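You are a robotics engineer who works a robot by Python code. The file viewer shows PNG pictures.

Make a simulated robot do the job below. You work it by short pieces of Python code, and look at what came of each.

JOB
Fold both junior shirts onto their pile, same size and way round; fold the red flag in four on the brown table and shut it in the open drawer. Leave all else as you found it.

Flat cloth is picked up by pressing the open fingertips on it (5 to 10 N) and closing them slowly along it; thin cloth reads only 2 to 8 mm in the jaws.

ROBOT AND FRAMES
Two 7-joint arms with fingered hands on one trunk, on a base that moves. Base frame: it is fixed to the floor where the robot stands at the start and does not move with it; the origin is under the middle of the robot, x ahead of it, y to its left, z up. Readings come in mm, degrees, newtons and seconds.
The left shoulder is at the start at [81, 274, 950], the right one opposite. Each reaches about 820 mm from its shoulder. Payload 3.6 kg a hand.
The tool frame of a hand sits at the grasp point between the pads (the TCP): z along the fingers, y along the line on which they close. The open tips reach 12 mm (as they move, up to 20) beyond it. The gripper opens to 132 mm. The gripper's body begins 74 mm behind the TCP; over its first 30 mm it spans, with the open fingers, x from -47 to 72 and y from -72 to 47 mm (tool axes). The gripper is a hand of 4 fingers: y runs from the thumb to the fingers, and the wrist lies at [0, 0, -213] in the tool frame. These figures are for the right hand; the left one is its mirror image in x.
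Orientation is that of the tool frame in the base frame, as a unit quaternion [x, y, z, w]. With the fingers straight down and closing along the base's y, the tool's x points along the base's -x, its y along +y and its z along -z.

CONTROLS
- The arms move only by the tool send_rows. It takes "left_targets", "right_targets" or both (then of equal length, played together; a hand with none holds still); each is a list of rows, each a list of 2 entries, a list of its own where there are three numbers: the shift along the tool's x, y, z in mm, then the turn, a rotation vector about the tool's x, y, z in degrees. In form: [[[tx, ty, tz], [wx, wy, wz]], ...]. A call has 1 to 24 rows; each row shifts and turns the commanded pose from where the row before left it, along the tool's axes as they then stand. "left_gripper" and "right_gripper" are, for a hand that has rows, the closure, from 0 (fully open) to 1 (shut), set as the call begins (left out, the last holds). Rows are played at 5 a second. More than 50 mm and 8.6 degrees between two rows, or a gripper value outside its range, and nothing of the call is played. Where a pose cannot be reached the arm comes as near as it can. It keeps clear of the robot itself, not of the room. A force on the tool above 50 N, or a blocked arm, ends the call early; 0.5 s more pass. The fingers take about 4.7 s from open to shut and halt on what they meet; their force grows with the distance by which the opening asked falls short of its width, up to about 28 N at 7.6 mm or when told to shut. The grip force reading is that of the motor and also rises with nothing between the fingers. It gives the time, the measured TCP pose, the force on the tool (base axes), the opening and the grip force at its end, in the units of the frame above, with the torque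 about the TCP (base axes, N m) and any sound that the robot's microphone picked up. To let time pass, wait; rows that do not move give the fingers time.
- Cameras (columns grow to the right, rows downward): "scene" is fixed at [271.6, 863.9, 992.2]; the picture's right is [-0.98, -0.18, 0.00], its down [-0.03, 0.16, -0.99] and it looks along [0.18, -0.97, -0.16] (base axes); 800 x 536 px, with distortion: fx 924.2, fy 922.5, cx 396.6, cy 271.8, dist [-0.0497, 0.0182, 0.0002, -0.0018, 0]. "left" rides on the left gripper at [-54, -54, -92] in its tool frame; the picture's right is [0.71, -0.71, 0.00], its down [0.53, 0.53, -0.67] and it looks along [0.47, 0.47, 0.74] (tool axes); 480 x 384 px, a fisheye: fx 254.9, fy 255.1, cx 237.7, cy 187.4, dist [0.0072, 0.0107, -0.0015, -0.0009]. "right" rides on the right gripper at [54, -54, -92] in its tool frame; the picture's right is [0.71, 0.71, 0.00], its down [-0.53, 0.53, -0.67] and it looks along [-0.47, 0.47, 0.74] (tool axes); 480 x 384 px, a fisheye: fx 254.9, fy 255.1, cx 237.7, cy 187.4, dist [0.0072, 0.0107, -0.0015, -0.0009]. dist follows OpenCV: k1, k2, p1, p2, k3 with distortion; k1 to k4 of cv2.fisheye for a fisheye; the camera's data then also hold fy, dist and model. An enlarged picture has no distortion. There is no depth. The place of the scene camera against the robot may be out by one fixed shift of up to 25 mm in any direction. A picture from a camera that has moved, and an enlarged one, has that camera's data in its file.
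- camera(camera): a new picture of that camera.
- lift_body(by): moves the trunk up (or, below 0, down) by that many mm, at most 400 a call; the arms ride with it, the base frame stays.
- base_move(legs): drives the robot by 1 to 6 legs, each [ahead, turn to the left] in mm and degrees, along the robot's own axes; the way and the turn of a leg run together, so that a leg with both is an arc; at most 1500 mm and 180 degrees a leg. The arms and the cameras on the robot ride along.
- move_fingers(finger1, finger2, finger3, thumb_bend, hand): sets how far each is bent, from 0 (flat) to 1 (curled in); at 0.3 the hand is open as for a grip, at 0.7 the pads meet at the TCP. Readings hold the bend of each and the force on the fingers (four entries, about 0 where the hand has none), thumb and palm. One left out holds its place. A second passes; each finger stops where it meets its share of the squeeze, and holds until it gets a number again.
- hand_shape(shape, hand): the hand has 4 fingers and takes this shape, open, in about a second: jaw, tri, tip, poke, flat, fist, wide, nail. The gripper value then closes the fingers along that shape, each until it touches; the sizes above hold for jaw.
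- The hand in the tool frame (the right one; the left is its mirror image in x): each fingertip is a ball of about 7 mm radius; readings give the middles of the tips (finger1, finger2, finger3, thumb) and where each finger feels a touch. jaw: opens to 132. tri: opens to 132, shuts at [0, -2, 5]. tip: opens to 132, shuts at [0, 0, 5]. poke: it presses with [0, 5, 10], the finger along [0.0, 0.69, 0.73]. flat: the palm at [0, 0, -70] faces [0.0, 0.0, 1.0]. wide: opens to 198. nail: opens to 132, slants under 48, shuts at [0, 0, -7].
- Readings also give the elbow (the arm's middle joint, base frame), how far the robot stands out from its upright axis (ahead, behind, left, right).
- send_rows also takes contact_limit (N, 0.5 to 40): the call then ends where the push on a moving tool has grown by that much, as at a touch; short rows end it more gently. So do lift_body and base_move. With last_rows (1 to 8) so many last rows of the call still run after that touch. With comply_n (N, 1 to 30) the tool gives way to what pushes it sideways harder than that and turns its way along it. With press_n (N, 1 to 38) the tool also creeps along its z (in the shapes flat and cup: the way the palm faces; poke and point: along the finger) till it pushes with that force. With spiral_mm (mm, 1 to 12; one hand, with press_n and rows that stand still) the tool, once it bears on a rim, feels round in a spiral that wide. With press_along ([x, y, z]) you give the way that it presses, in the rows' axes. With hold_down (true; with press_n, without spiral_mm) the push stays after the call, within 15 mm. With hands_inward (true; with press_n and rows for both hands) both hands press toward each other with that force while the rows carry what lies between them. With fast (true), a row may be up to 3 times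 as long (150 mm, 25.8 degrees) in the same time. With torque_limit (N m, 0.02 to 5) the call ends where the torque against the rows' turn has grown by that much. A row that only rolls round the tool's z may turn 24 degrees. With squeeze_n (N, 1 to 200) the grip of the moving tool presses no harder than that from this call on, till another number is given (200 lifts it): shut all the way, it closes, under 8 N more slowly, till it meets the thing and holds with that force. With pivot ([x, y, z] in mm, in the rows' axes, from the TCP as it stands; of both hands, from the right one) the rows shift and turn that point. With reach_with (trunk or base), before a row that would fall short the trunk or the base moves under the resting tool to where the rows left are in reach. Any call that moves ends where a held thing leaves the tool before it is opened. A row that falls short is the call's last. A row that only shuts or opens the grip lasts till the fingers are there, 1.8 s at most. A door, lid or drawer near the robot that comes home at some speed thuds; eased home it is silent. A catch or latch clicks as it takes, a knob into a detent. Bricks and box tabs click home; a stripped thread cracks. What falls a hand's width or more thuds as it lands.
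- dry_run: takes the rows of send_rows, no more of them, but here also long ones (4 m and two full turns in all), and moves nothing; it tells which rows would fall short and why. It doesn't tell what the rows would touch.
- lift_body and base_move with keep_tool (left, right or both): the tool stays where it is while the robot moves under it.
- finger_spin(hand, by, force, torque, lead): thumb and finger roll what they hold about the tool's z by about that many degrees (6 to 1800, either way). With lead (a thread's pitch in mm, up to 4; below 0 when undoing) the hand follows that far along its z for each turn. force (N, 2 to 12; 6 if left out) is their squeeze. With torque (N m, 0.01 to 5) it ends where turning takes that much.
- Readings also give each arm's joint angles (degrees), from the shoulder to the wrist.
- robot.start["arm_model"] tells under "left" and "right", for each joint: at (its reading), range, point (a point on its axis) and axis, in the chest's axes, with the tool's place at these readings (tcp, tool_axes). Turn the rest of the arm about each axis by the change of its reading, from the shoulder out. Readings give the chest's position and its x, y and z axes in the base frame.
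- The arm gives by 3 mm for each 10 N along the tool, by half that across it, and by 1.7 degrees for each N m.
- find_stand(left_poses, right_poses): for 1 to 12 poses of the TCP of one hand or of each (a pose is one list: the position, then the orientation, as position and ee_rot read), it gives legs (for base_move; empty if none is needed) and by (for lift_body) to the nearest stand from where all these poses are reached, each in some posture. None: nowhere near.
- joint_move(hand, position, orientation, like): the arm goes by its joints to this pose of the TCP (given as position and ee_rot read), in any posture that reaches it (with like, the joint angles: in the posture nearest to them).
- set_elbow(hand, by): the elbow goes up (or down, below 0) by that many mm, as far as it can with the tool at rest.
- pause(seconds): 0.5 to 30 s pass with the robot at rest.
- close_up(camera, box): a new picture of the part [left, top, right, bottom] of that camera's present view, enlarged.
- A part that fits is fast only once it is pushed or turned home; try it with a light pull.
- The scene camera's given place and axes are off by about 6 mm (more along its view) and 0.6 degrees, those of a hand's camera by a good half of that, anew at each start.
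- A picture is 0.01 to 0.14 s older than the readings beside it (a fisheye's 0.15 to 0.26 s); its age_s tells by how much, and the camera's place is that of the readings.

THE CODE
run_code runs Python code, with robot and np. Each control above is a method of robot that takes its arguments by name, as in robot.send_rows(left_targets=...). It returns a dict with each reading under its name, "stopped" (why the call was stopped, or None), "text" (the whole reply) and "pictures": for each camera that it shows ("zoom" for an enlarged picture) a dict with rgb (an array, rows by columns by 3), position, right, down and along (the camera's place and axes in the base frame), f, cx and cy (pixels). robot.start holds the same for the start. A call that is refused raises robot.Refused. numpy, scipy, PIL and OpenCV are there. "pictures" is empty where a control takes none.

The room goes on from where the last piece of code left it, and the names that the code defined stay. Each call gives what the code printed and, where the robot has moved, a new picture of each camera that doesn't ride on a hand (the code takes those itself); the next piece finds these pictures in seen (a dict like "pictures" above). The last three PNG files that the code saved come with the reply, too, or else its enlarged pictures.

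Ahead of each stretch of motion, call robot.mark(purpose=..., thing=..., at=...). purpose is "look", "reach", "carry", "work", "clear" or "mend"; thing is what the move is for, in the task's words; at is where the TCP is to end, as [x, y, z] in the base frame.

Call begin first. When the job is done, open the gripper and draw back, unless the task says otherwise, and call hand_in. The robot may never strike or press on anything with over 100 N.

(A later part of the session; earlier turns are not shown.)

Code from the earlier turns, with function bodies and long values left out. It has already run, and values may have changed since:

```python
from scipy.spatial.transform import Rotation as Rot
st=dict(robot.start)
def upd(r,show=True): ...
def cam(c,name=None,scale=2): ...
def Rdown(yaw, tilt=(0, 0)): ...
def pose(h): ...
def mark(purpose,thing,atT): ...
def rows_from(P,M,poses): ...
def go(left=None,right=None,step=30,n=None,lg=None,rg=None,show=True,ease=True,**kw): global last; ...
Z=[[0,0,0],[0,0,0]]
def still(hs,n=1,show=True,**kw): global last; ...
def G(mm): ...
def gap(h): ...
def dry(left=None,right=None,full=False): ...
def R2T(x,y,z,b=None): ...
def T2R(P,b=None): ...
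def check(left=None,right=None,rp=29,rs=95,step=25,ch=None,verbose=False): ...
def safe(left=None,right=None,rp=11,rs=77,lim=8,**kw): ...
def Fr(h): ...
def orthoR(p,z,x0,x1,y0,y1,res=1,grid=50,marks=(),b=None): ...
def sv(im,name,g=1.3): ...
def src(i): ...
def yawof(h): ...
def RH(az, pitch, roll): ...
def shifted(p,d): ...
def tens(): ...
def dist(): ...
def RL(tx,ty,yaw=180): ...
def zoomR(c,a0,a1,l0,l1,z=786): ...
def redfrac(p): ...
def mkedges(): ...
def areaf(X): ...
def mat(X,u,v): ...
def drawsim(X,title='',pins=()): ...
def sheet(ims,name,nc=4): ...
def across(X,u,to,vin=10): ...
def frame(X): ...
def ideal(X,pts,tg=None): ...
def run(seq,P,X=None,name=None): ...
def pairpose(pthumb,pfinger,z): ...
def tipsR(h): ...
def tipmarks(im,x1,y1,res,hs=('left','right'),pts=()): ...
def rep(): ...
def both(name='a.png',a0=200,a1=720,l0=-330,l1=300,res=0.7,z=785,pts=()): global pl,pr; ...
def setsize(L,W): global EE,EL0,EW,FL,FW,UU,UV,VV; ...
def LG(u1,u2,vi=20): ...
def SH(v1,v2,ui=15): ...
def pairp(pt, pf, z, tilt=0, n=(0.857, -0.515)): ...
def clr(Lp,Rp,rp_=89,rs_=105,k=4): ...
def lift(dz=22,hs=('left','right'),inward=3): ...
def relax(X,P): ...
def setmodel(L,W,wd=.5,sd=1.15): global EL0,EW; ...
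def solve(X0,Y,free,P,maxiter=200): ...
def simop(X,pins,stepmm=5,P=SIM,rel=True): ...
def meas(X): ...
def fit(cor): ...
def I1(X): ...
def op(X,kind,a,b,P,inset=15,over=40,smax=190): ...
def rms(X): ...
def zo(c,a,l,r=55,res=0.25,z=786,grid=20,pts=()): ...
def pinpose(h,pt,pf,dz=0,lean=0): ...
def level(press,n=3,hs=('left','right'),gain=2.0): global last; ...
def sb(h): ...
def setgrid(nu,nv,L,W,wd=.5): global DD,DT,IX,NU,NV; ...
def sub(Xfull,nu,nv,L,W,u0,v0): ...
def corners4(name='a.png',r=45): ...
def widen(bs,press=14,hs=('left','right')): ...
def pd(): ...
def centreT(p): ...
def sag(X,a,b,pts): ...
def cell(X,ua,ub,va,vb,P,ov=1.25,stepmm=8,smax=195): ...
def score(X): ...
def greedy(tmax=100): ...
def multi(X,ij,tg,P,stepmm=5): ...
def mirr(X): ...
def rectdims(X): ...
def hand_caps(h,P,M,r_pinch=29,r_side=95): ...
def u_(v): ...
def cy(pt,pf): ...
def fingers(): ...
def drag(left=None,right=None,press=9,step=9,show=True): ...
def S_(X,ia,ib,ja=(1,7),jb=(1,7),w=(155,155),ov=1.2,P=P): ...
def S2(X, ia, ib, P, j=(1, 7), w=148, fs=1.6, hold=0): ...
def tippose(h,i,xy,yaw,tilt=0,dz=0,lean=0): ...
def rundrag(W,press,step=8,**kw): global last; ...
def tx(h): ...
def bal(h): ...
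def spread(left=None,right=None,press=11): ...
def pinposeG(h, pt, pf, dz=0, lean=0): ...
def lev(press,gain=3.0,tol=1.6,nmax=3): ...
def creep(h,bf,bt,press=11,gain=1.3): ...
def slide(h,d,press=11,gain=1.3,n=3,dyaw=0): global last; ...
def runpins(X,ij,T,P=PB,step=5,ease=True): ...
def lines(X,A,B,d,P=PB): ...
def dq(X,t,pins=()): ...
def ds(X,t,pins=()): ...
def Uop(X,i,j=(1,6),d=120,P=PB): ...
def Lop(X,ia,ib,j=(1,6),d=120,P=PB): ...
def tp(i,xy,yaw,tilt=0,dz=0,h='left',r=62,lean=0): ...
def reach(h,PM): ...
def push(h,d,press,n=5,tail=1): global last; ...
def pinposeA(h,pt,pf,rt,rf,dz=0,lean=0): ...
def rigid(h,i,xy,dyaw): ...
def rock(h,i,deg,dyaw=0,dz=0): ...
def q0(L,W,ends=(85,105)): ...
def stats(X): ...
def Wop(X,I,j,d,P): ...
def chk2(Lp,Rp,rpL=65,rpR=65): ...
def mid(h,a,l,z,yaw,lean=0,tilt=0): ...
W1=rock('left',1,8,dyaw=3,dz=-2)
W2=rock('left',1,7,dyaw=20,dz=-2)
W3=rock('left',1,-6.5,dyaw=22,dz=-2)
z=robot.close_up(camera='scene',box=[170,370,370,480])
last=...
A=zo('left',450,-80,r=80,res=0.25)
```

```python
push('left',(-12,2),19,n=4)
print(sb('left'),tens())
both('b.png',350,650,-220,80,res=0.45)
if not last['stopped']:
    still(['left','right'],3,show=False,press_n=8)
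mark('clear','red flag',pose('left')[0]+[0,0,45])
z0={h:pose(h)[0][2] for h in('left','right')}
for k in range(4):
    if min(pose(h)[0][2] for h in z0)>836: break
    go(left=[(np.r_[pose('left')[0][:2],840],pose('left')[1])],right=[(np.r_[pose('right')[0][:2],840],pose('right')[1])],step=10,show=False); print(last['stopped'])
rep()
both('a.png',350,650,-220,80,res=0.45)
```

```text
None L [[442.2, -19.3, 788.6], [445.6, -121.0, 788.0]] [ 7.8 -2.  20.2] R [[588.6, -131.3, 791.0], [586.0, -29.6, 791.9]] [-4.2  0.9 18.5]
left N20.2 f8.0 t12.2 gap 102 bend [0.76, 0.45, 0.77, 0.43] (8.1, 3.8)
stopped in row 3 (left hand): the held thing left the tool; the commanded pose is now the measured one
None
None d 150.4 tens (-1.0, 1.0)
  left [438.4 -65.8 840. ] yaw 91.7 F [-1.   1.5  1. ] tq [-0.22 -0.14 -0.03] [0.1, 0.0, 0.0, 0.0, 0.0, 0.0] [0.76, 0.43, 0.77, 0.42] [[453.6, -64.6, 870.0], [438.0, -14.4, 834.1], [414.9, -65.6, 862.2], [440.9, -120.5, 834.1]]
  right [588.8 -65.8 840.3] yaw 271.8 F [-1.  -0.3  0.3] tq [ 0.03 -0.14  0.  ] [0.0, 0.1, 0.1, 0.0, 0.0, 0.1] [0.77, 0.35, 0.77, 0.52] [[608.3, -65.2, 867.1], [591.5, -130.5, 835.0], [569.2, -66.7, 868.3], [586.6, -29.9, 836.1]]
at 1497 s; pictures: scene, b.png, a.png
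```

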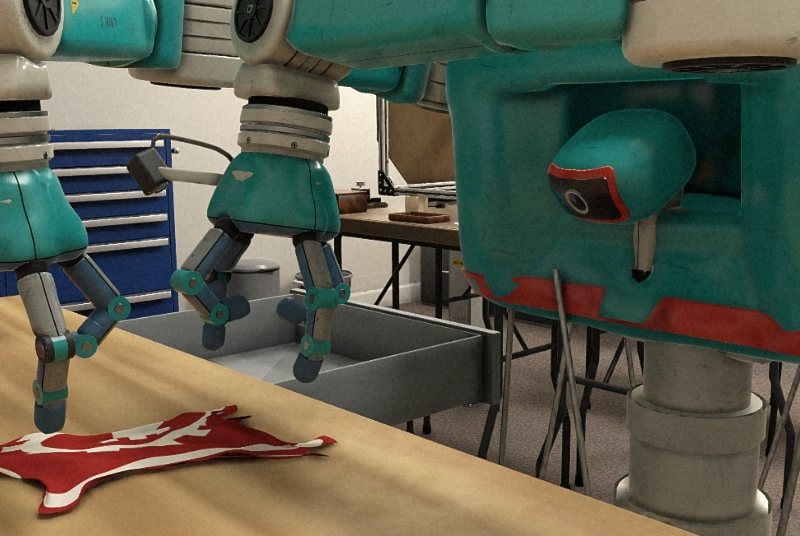

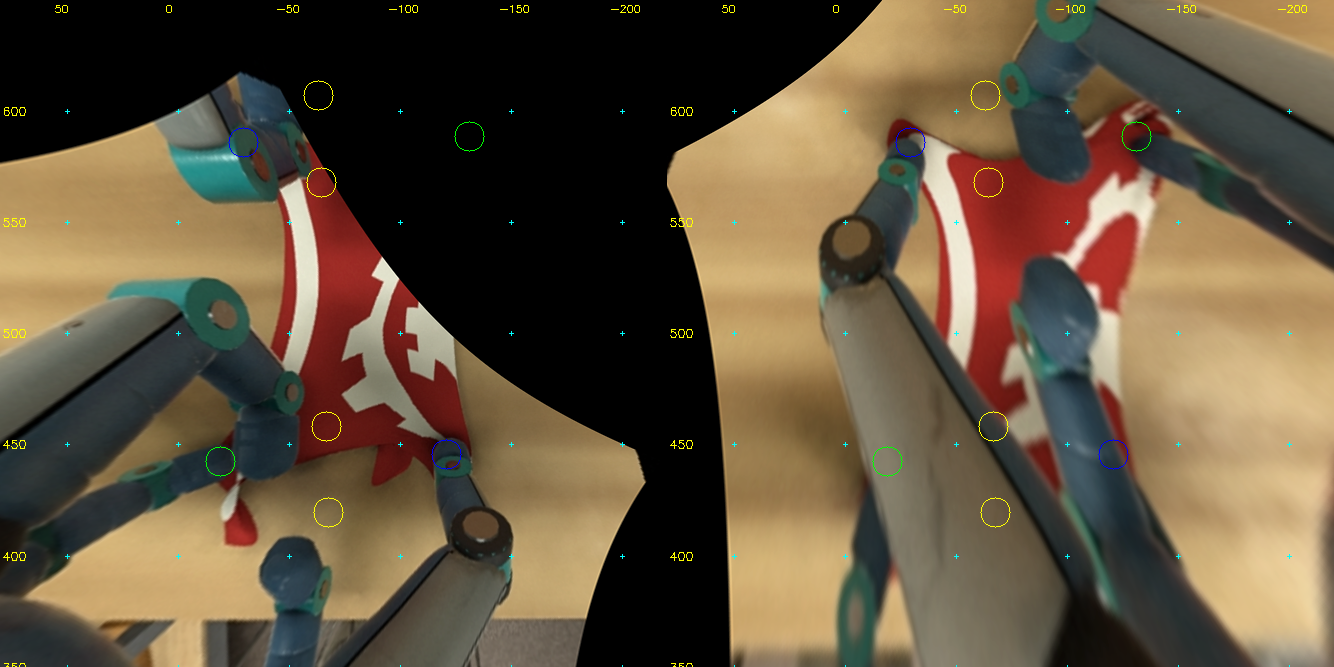

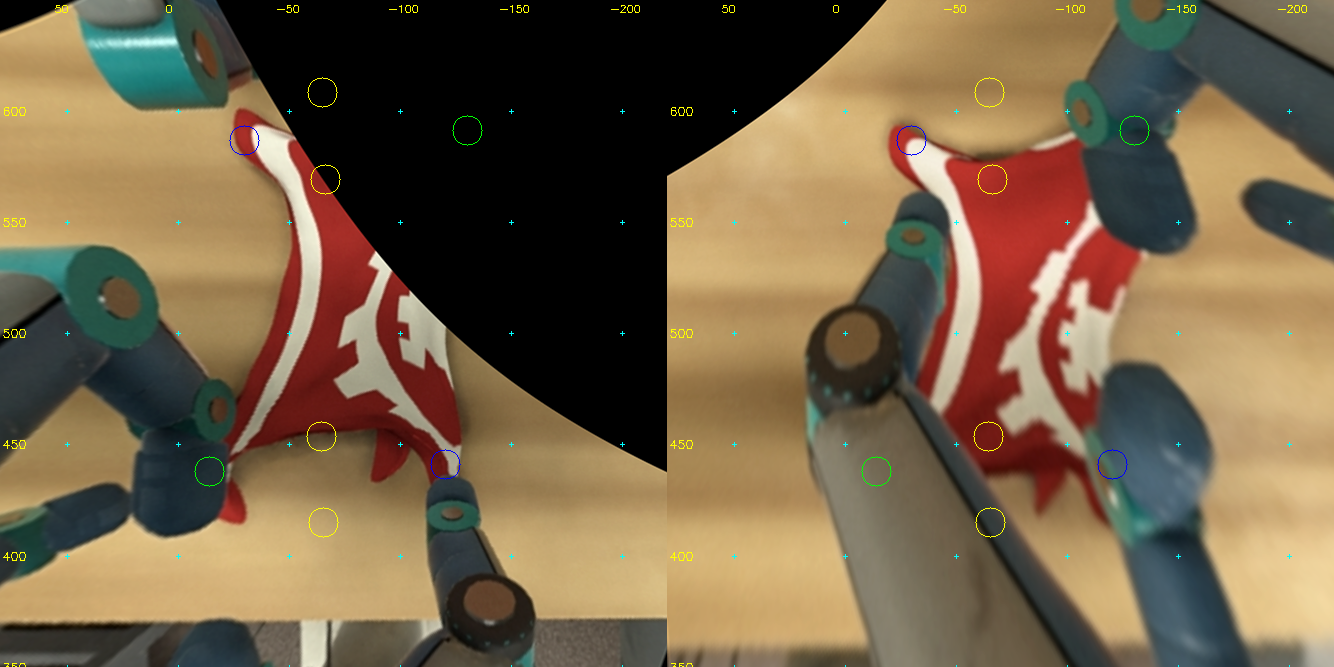

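```python
print(last['text'][-900:])
Lpark=mid('left',400,235,900,90); Rh1=mid('right',566,-82,842,358)
Lm=mid('left',415,60,870,90,-5); Rm=mid('right',580,-80,842,300)
check(left=[Lm,Lpark],right=[Rm,Rh1],step=30,verbose=True,**fingers()); dry(left=[Lm,Lpark],right=[Rm,Rh1])
Rh2=mid('right',566,-82,842,180); Rm2=mid('right',580,-80,842,245)
check(left=[Lm,Lpark],right=[Rm2,Rh2],step=30,verbose=True,**fingers())
```

```text
419.1, 840.3]
right_ee_rot: [0.892, 0.451, -0.018, 0.006]
right_force: [-0.4, -1.0, 0.3]
right_ft_torque: [0.13, -0.06, 0.0]
right_opening: 37.1
right_finger_force: 0.0
right_shape: fingers
right_bend: [0.77, 0.35, 0.77, 0.52]
right_finger forces: [0.0, 0.1, 0.1, 0.0, 0.0, 0.1]
right_fingertips: [[18.5, -0.1, -27.5], [0.8, 64.8, 4.9], [-20.6, 0.1, -27.2], [-0.9, -35.9, 4.4]]
right_joint angles: [97.5, 20.4, -79.6, 46.7, -81.6, 88.5, -46.2]
right_elbow: [566.1, 133.8, 1065.1]
left joints allow a turn about the tool's z of: [170.0, -180.0]
right joints allow a turn about the tool's z of: [220.0, -120.0]
trunk travel left (down, up): [-310.0, 366.0]
robot x, y, heading: [136.3, -2.9, 51.8]
stands out: [670.0, 250.0, 350.0, 340.0]
chest position: [150.4, 11.4, 1032.6]
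chest axes: [[0.6132, 0.7849, -0.0895], [-0.788, 0.6157, 0.0], [0.0551, 0.0705, 0.996]]
stops so far: 2, the hardest at 73 N
n 15 hands (35.4, 'cam', 'palm', 1) arms (31.2, 'cam', 'fore', 0) ik err 0.0 q end {'left': [83, 68, -61, 120, -80, 95, -19], 'right': [95, 28, -78, 63, -85, 87, -124]}
[36, 35, 37, 45, 57, 72, 75, 75, 80, 90, 103, 116, 130, 142, 152] [0.0, 0.0, 0.0, 0.0, 0.0, 0.0, 0.0, 0.0, 0.0, 0.0, 0.0, 0.0, 0.0, 0.0, 0.0]
[13 rows] every row is in reach
n 16 hands (33.4, 'sideB', 'sideB', 0) arms (31.8, 'cam', 'fore', 0) ik err 0.0 q end {'left': [83, 68, -61, 120, -80, 95, -19], 'right': [98, 29, -83, 63, -80, 84, 54]}
[33, 35, 38, 47, 59, 73, 90, 108, 126, 143, 158, 171, 182, 191, 198, 202] [0.0, 0.0, 0.0, 0.0, 0.0, 0.0, 0.0, 0.0, 0.0, 0.0, 0.0, 0.0, 0.0, 0.0, 0.0, 0.0]
at 1497 s; pictures: scene
```

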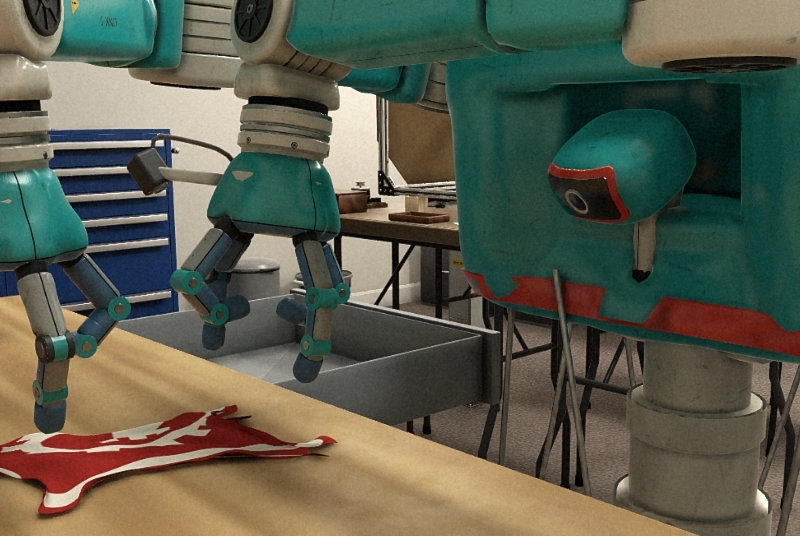

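```python
Lpark=mid('left',410,180,895,205); Lm=mid('left',412,50,868,115,-5)
Rh1=mid('right',566,-82,842,358); Rm=mid('right',580,-80,842,300)
mark('reach','red flag',Rh1[0])
r=safe(left=[Lm,Lpark],right=[Rm,Rh1],lim=15,**fingers())
if r is not None and not r['stopped']:
    upd(robot.hand_shape(shape='tip',hand='right'),False)
    print(st['right_fingertips'])
    pl=cam('left'); pr=cam('right')
    sv(np.hstack([pl['rgb'],pr['rgb']]),'b.png',1.6)
    sv(tipmarks(orthoR(pr,785,380,660,-220,60,res=0.35,grid=20),660,60,0.35),'a.png',1.2)
```

```text
n 20 hands (29.5, 'cam', 'palm', 1) arms (31.2, 'cam', 'fore', 0) ik err 0.0 q end {'left': [87, 58, -64, 116, -82, 94, 102], 'right': [95, 28, -78, 63, -85, 87, -124]}
[17 rows] every row is in reach
t=1502.0 stop=None baseT=[-353.2  697.6   -0.8] chestz=1032.6
 left: T=[ 59.6 871.7 895.1] z_ax=[ 0.  0. -1.] y_ax=[-0.91 -0.41 -0.01] F=[-0.9  0.6  1. ] open=51.6 ff=0.0 q=[87, 58, -63, 116, -82, 95, 102]
 right: T=[211.7 607.4 841.8] z_ax=[ 0.  0. -1.] y_ax=[ 1.   -0.05  0.  ] F=[-1.2 -0.1  0.2] open=37.1 ff=0.1 q=[95, 29, -78, 64, -85, 87, -123]
  >> stops so far: 2, the hardest at 73 N
[[92.7, 0.8, -6.4], [0.1, 72.3, 4.6], [-91.0, -0.4, -4.7], [0.1, -72.2, 6.8]]
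at 1503 s; pictures: scene, b.png, a.png
```

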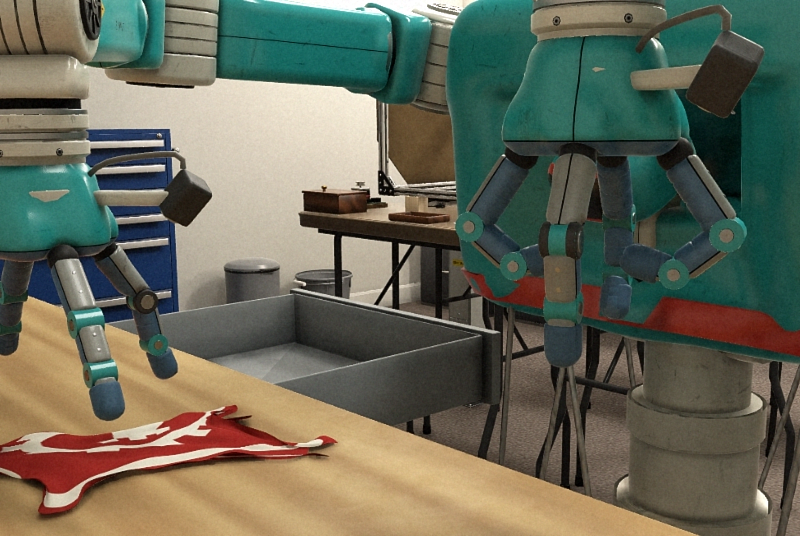

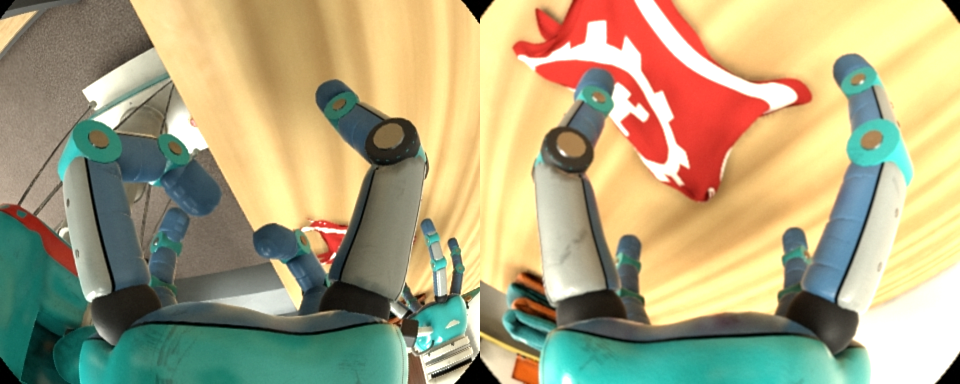

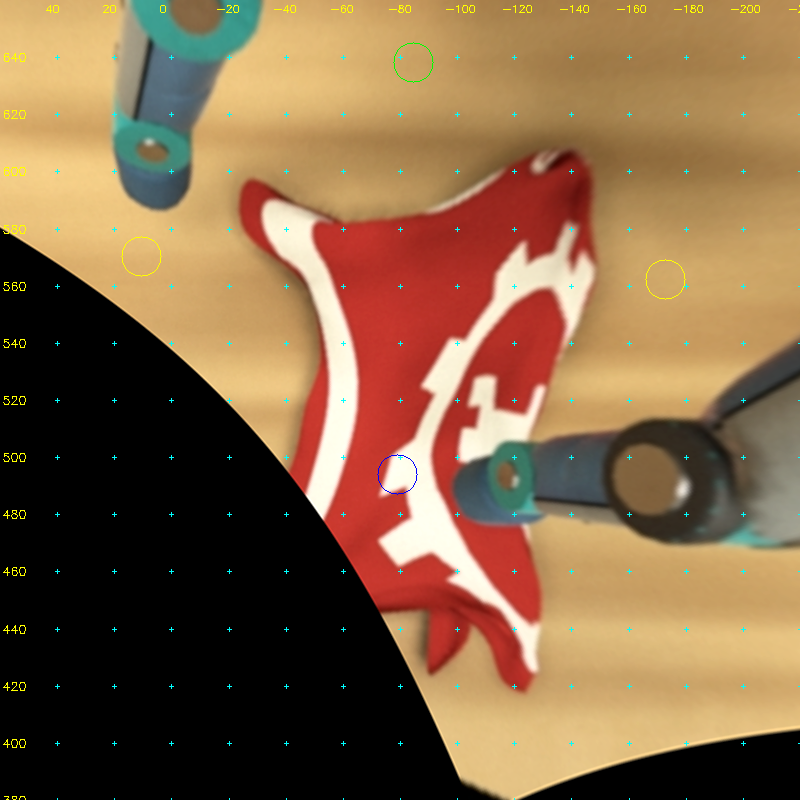

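```python
Rp=mid('right',571,-87,803,2)
mark('reach','red flag',R2T(571,-87,795))
go(right=[mid('right',569,-85,825,0),Rp],step=5,rg=G(38),show=False,squeeze_n=200); print(last['stopped'],tipsR('right'))
if gap('right')>56: still(['right'],3,show=False); print(tipsR('right'))
still(['right'],5,show=False,press_n=8)
print(sb('right'),st['right_finger forces'],tipsR('right'))
sv(zo('right',565,-87,r=70,res=0.22),'a.png',1.2)
```

```text
None [[ 567.3    6.7  809.9]
 [ 583.9  -86.3  801.5]
 [ 574.6 -182.3  810.5]
 [ 551.2  -87.   800.2]]
right N7.7 f6.5 t1.2 gap 50 bend [0.06, 0.59, 0.06, 0.58] [0.1, 2.1, 0.0, 0.1, 0.0, 0.1] [[ 566.7    9.2  805.5]
 [ 596.4  -85.8  790.5]
 [ 574.9 -182.2  803.9]
 [ 546.   -87.7  791.6]]
at 1507 s; pictures: scene, a.png
```

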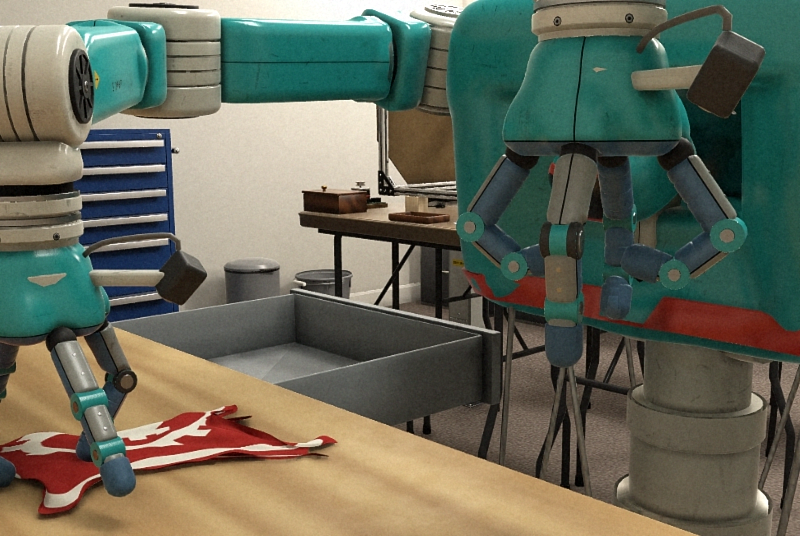

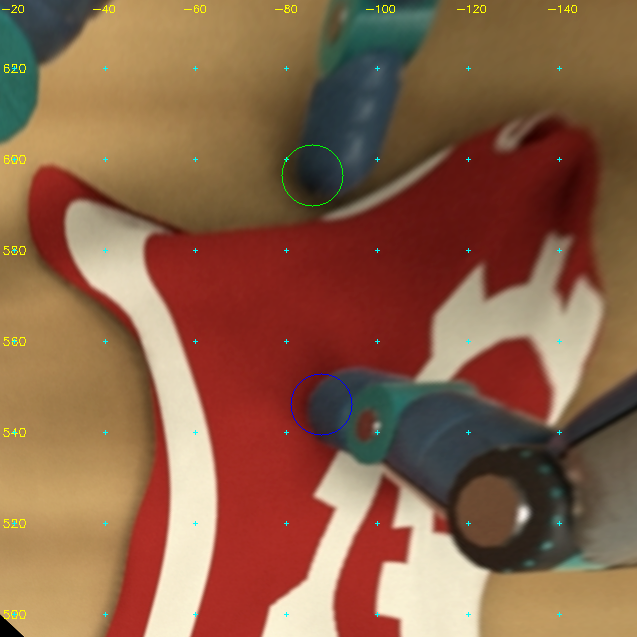

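```python
mark('work','red flag',pose('right')[0])
last=upd(robot.send_rows(right_targets=[[[0,0,0],[-2.5,0,0]],Z,Z],press_n=8),False); print(sb('right'),st['right_finger forces'])
if bal('right')['thumb']<3.5:
    last=upd(robot.send_rows(right_targets=[[[0,0,0],[-2,0,0]],Z,Z],press_n=8),False); print(sb('right'),st['right_finger forces'])
still(['right'],9,press_n=8,right_gripper=1,squeeze_n=12)
print(sb('right'),st['right_finger forces'],tipsR('right'))
sv(zo('right',555,-87,r=80,res=0.25),'a.png',1.2)
z=robot.close_up(camera='scene',box=[0,360,380,536]); sv(z['pictures']['zoom']['rgb'],'z.png',1.1)
```

```text
right N10.1 f3.8 t6.3 gap 51 bend [0.06, 0.58, 0.06, 0.59] [0.1, 0.0, 0.0, 0.1, 0.1, 0.0]
t=1511.5 stop=None baseT=[-353.2  697.6   -0.8] chestz=1032.8
 left: T=[ 59.  872.1 895.9] z_ax=[ 0.01  0.   -1.  ] y_ax=[-0.91 -0.4  -0.01] F=[-1.1  0.6  0.7] open=51.6 ff=0.1 q=[87, 58, -63, 116, -82, 95, 102]
 right: T=[216.6 603.  798.8] z_ax=[ 0.05  0.   -1.  ] y_ax=[1.   0.03 0.05] F=[-2.2  0.3  6.8] open=0.0 ff=12.0 q=[92, 29, -80, 66, -89, 82, -127]
  >> stops so far: 2, the hardest at 73 N
right N6.8 f19.0 t-12.2 gap 12 bend [0.26, 0.69, 0.28, 0.7] [0.1, 0.1, 0.1, 0.0, 0.0, 0.0] [[ 567.8  -10.4  795.9]
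 [ 577.   -86.5  791.4]
 [ 574.7 -162.1  794.9]
 [ 564.6  -87.   791.9]]
at 1512 s; pictures: scene, a.png, z.png
```

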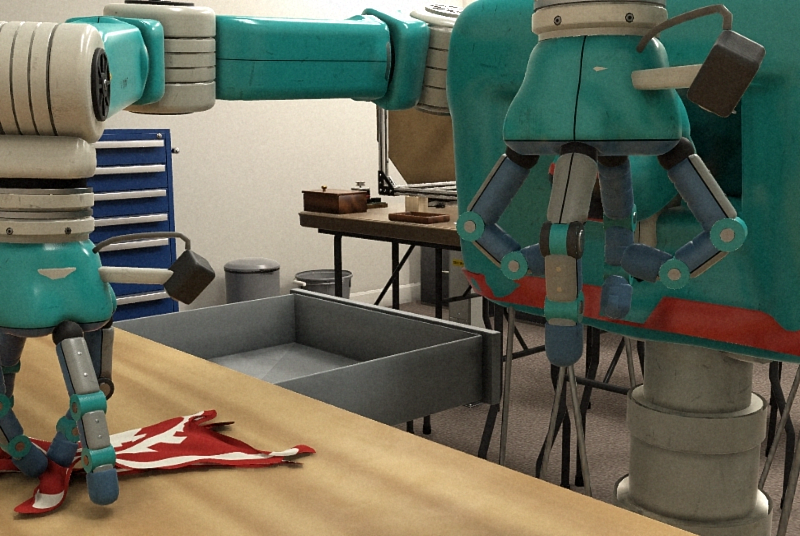

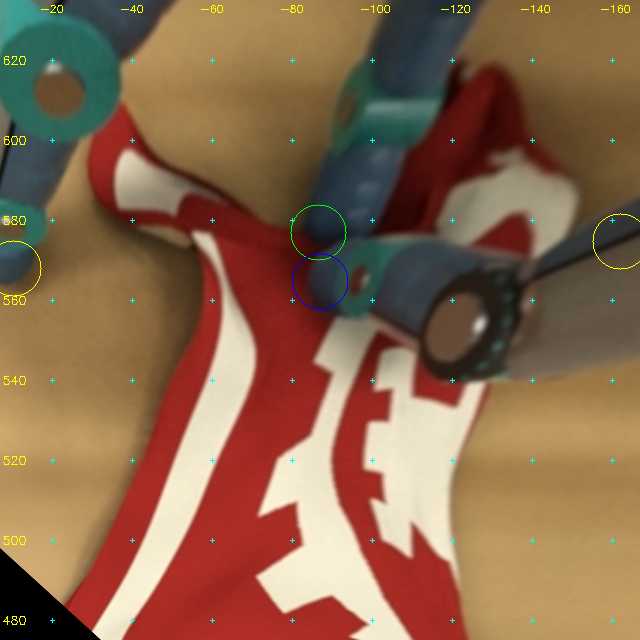

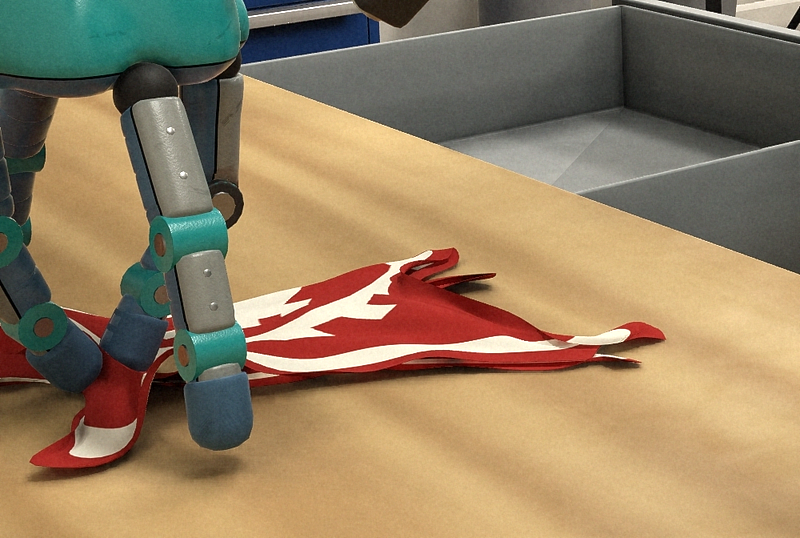

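```python
mark('carry','red flag',R2T(520,-85,990))
go(right=[mid('right',568,-87,848,2)],step=8,show=False); print(last['stopped'],st['right_opening'],st['right_finger_force'])
z=robot.close_up(camera='scene',box=[0,300,380,536]); sv(z['pictures']['zoom']['rgb'],'z.png',1.1)
pl=cam('left'); pr=cam('right'); sv(np.hstack([pl['rgb'],pr['rgb']]),'b.png',1.6)
```

```text
None 0.0 12.1
at 1514 s; pictures: scene, z.png, b.png
```

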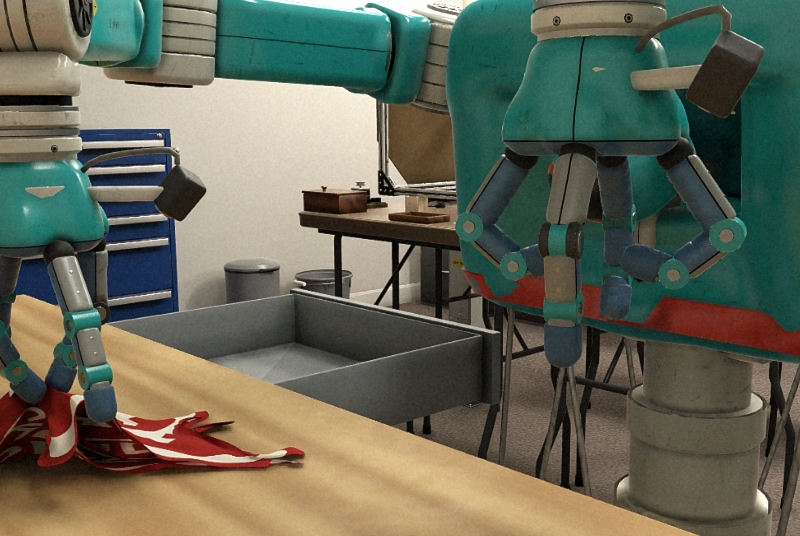

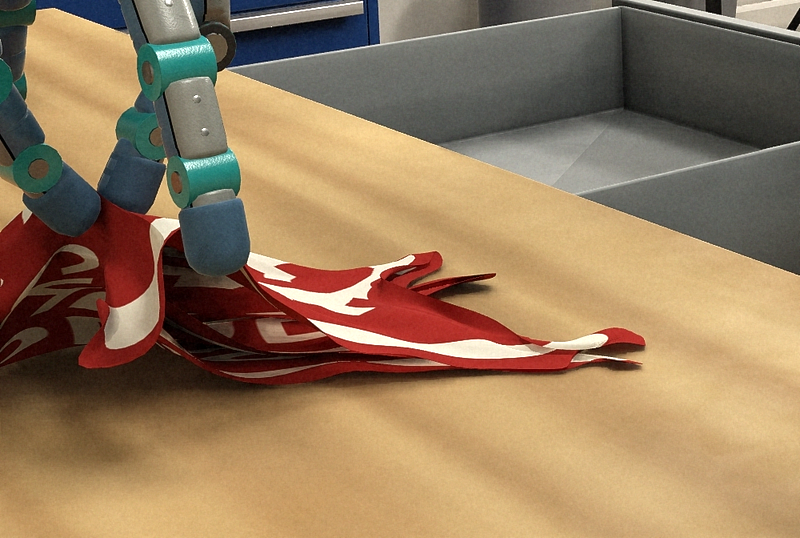

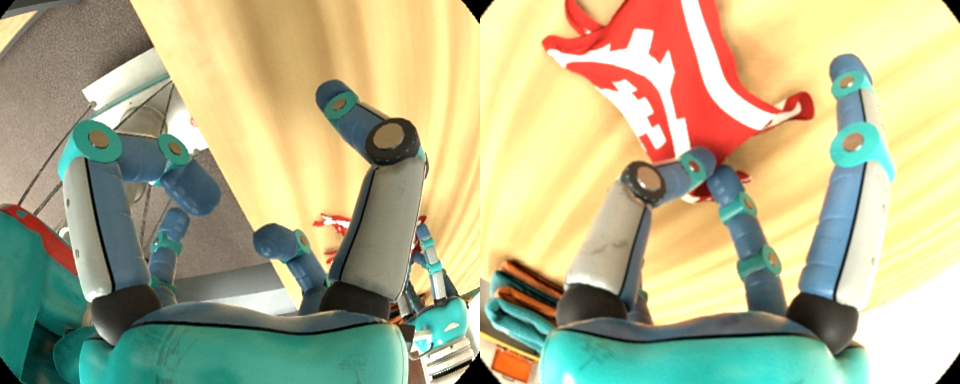

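```python
z=robot.close_up(camera='scene',box=[0,370,170,490]); im=z['pictures']['zoom']['rgb']; sv(np.clip((im/255.)**0.6*255,0,255).astype(np.uint8),'z.png',1.5)
z=robot.close_up(camera='left',box=[300,180,470,290]); sv(z['pictures']['zoom']['rgb'],'z2.png',1.2)
z=robot.close_up(camera='right',box=[100,60,360,260]); sv(z['pictures']['zoom']['rgb'],'z3.png',1.2)
```

```text
at 1514 s; pictures: z.png, z2.png, z3.png
```

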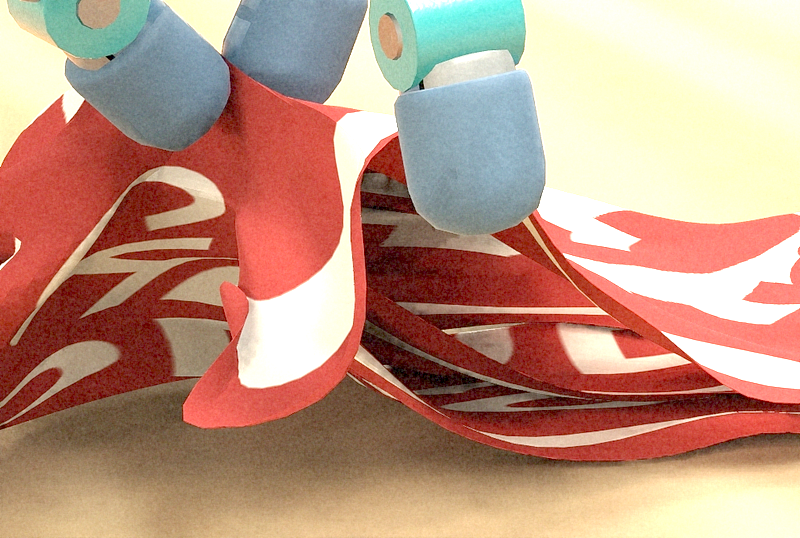

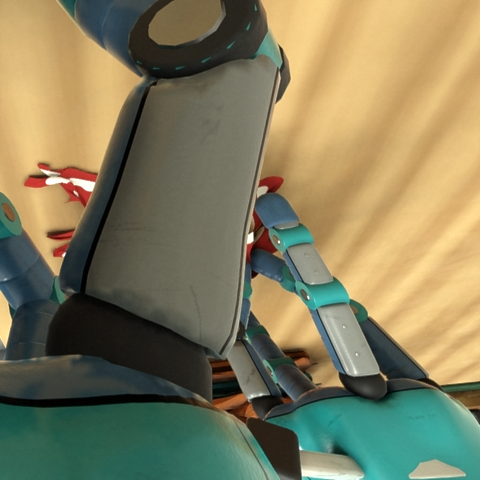

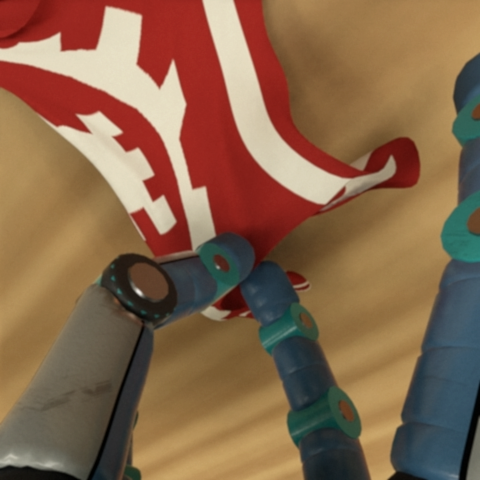

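```python
from scipy.interpolate import splprep, splev
P0=pose('right')[0]; print(P0)
K=np.array([[P0[0],P0[1]],[238,572],[247,525],[232,465],[192,408],[128,358],[50,322],[-60,296],[-200,276]])
tck,u=splprep(K.T,s=0,k=3); uu=np.linspace(0,1,1500); XY=np.array(splev(uu,tck)).T; S=np.r_[0,np.cumsum(np.linalg.norm(np.diff(XY,axis=0),axis=1))]
phi=np.unwrap(np.arctan2(*np.gradient(XY,axis=0).T[::-1])); th=np.zeros_like(phi); th[0]=np.radians(1.2)
for i in range(1,len(S)): th[i]=th[i-1]+np.sin(phi[i]-th[i-1])/85*(S[i]-S[i-1])
def dragpose(s,z,lean=0,ahead=12):
    x=np.interp(s,S,XY[:,0]); y=np.interp(s,S,XY[:,1]); t=np.degrees(np.interp(s+min(ahead,s*0.3),S,th))
    return (np.array([x,y,z]),Rdown(t,(0,0))@Rot.from_euler('x',lean,degrees=True).as_matrix())
for s in range(0,int(S[-1]),40):
    P,M=dragpose(s,805); f=[P+M@np.array(t) for t in (st['right_fingertips'][0],st['right_fingertips'][2])]
    dp=min(np.hypot(max(138-p[0],0),max(p[1]-238,0)) for p in f)
    print(s,P[:2].round(),'phi %.0f th %.0f'%(np.degrees(np.interp(s,S,phi)),np.degrees(np.interp(s,S,th))),'R',T2R(P)[:2].round(),'pile',round(dp))
W=[dragpose(s,805) for s in np.linspace(0,400,11)]
dry(right=W); check(right=W,step=30,rp={'left':60,'right':7},rs={'left':-1,'right':77})
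```

```text
[213.72 601.96 843.6 ]
0 [214. 602.] phi -36 th 1 R [568. -88.] pile 288
40 [238. 571.] phi -66 th -17 R [ 593. -118.] pile 264
80 [247. 532.] phi -88 th -38 R [ 602. -157.] pile 240
120 [242. 493.] phi -105 th -58 R [ 598. -197.] pile 221
160 [227. 456.] phi -118 th -77 R [ 584. -234.] pile 207
200 [205. 423.] phi -129 th -94 R [ 562. -267.] pile 173
240 [177. 394.] phi -138 th -108 R [ 535. -296.] pile 127
280 [146. 369.] phi -146 th -121 R [ 503. -321.] pile 89
320 [111. 349.] phi -152 th -131 R [ 469. -342.] pile 58
360 [ 75. 332.] phi -157 th -140 R [ 434. -360.] pile 38
400 [ 38. 318.] phi -163 th -148 R [ 396. -374.] pile 64
440 [ -1. 307.] phi -167 th -154 R [ 358. -385.] pile 108
480 [-40. 299.] phi -170 th -159 R [ 319. -394.] pile 153
520 [-80. 293.] phi -172 th -164 R [ 279. -401.] pile 198
560 [-119.  288.] phi -172 th -167 R [ 240. -407.] pile 241
600 [-159.  282.] phi -172 th -169 R [ 200. -413.] pile 283
640 [-198.  276.] phi -171 th -170 R [ 161. -419.] pile 323
[23 rows] every row is in reach
n 27 hands (135.5, 'sideA', 'cam', 0) arms (210.5, 'sideA', 'fore', 1) ik err 0.0 q end {'left': [87, 58, -63, 116, -82, 95, 102], 'right': [78, 89, -82, 120, -87, 73, 17]}
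at 1514 s; pictures: scene
```

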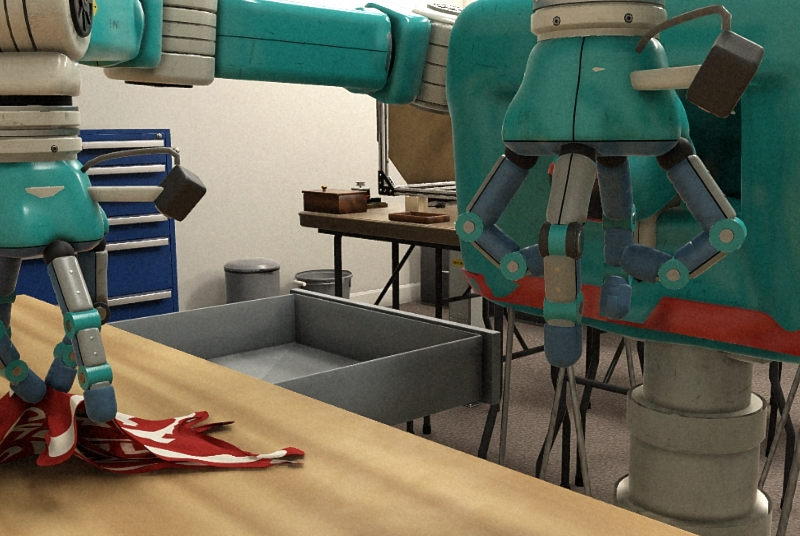

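```python
mark('carry','red flag',[38,318,805])
P,M=pose('right')
go(right=[(np.array([P[0]+2,P[1],805.]),M)],step=9,show=False); print(last['stopped'],tipsR('right'),Fr('right'))
z=robot.close_up(camera='scene',box=[0,340,380,536]); sv(z['pictures']['zoom']['rgb'],'z.png',1.1)
pr=cam('right'); sv(tipmarks(orthoR(pr,785,400,680,-220,60,res=0.4,grid=20),680,60,0.4),'a.png',1.2)
```

```text
None [[ 567.5  -12.4  800.6]
 [ 575.6  -87.7  797.5]
 [ 573.1 -163.3  801.2]
 [ 563.2  -88.1  798.6]] [-1.4 -0.2  0.5]
at 1516 s; pictures: scene, z.png, a.png
```

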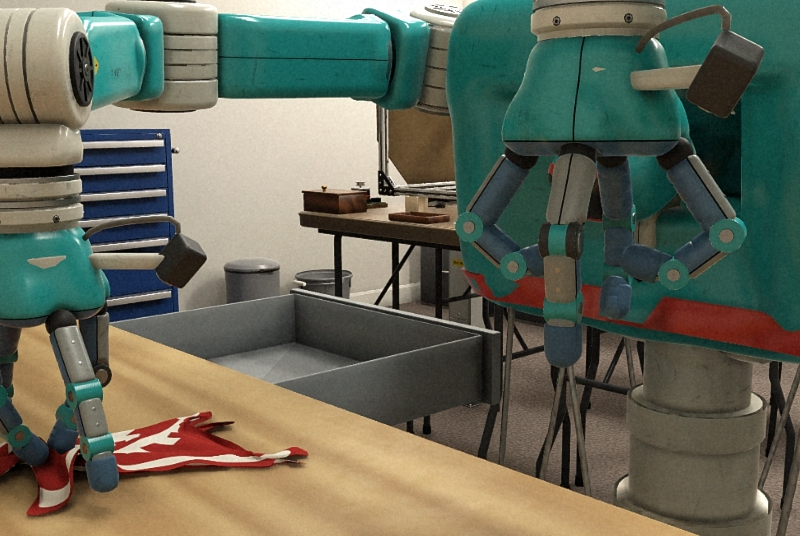

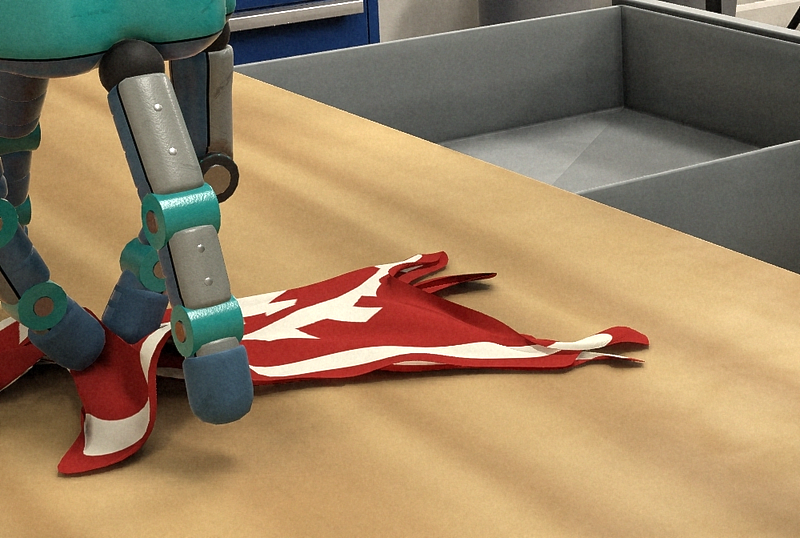

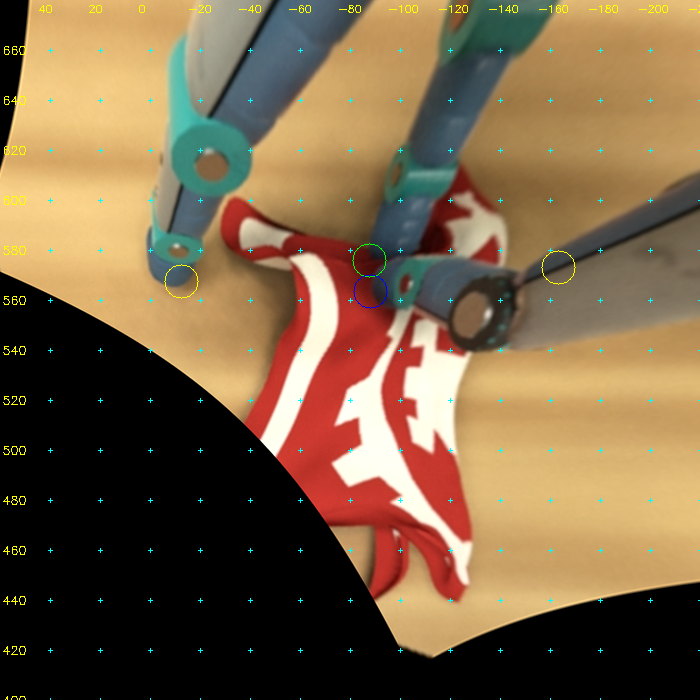

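```python
def dragrun(s0,s1,z=805,ds=12,**kw):
    global last
    n=int(np.ceil((s1-s0)/ds)); W=[dragpose(s,z) for s in np.linspace(s0,s1,n+1)[1:]]
    rr=rows_from(*pose('right'),W); assert all(np.linalg.norm(r[0])<49 and np.linalg.norm(r[1])<8.5 for r in rr),[np.round(np.linalg.norm(r[1]),1) for r in rr]
    last=upd(robot.send_rows(right_targets=rr,**kw),False); print(last['stopped'],pose('right')[0].round(),Fr('right'),st['right_finger_force'])
dragrun(0,130,ds=11,contact_limit=None) if False else dragrun(0,130,ds=11)
z=robot.close_up(camera='scene',box=[0,280,380,536]); sv(z['pictures']['zoom']['rgb'],'z.png',1.1)
pr=cam('right'); sv(tipmarks(orthoR(pr,785,420,700,-290,-10,res=0.4,grid=20),700,-10,0.4),'a.png',1.2)
```

```text
None [239. 484. 805.] [-1.5 -0.   0.1] 11.8
at 1520 s; pictures: scene, z.png, a.png
```

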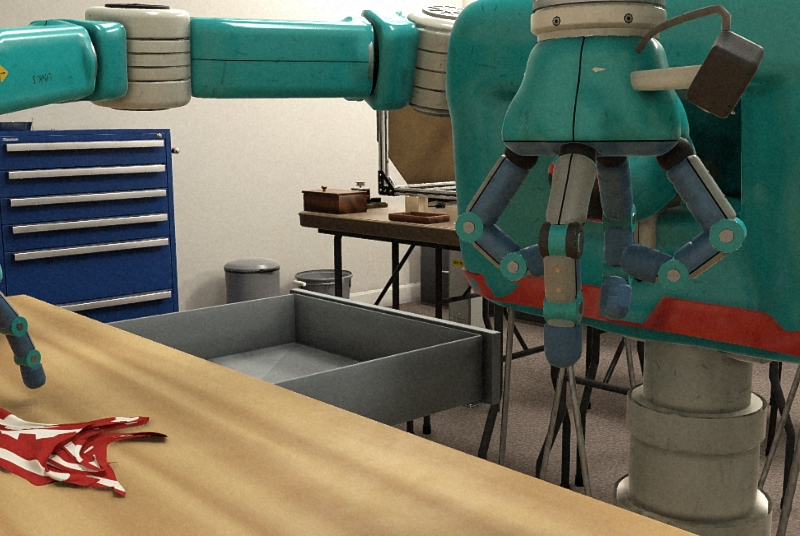

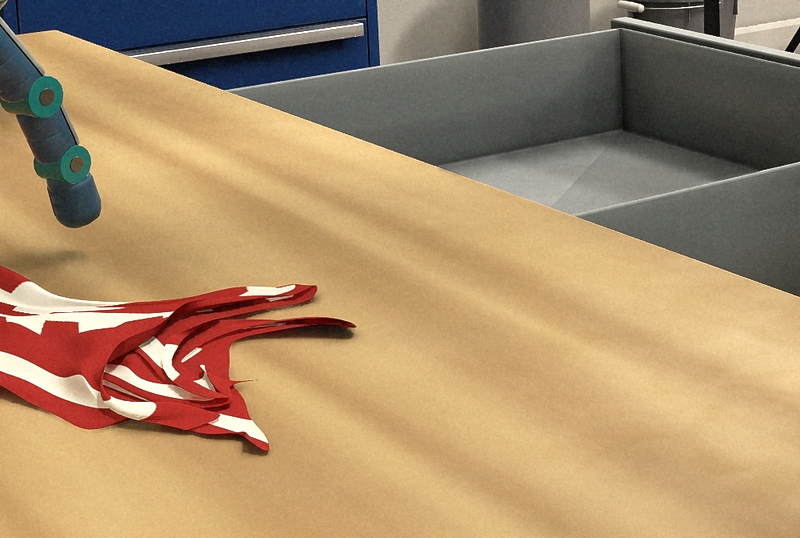

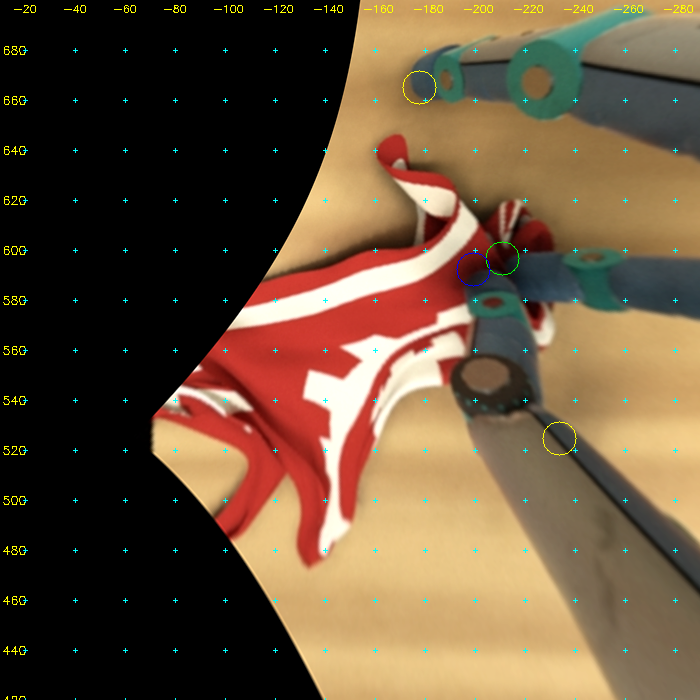

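```python
pr=cam('right'); pl=cam('left'); sv(np.hstack([pl['rgb'],pr['rgb']]),'b.png',1.7)
z=robot.close_up(camera='right',box=[110,20,350,240]); sv(z['pictures']['zoom']['rgb'],'z3.png',1.8)
z=robot.close_up(camera='scene',box=[0,395,180,510]); sv(z['pictures']['zoom']['rgb'],'z.png',1.3)
```

```text
at 1524 s; pictures: b.png, z3.png, z.png
```

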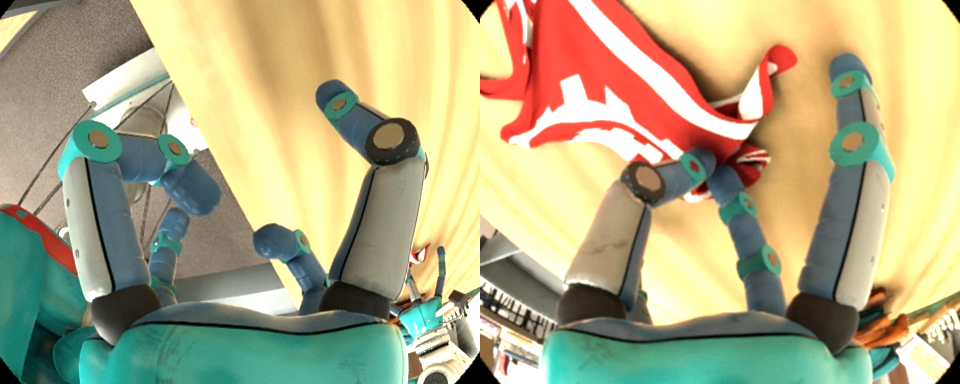

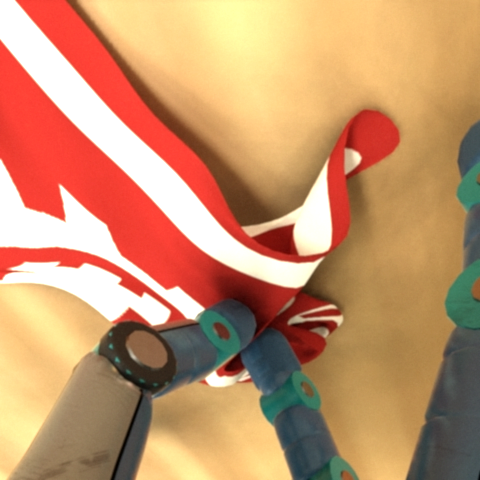

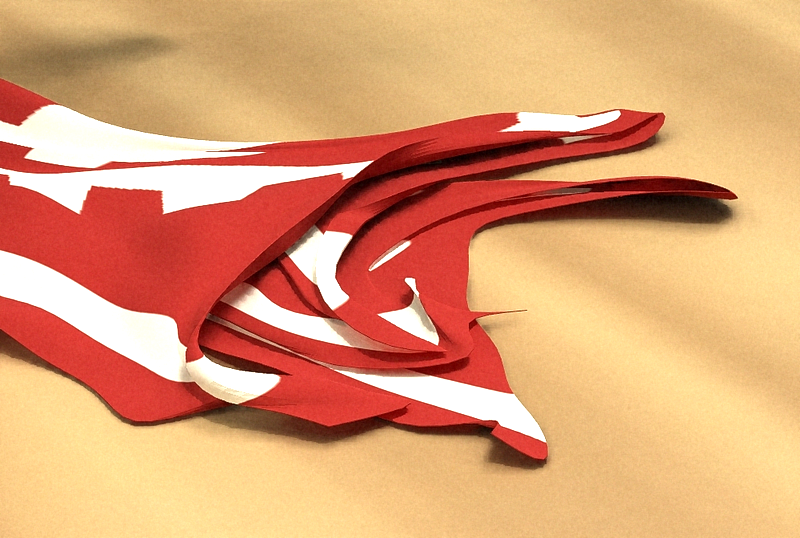

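```python
dragrun(130,280,ds=14)
pr=cam('right'); sv(tipmarks(orthoR(pr,785,330,700,-520,-150,res=0.5,grid=50),700,-150,0.5),'a.png',1.1)
z=robot.close_up(camera='scene',box=[0,250,330,480]); sv(z['pictures']['zoom']['rgb'],'z.png',1.1)
```

```text
None [146. 368. 805.] [-1.4  0.   0.6] 12.2
at 1531 s; pictures: scene, a.png, z.png
```

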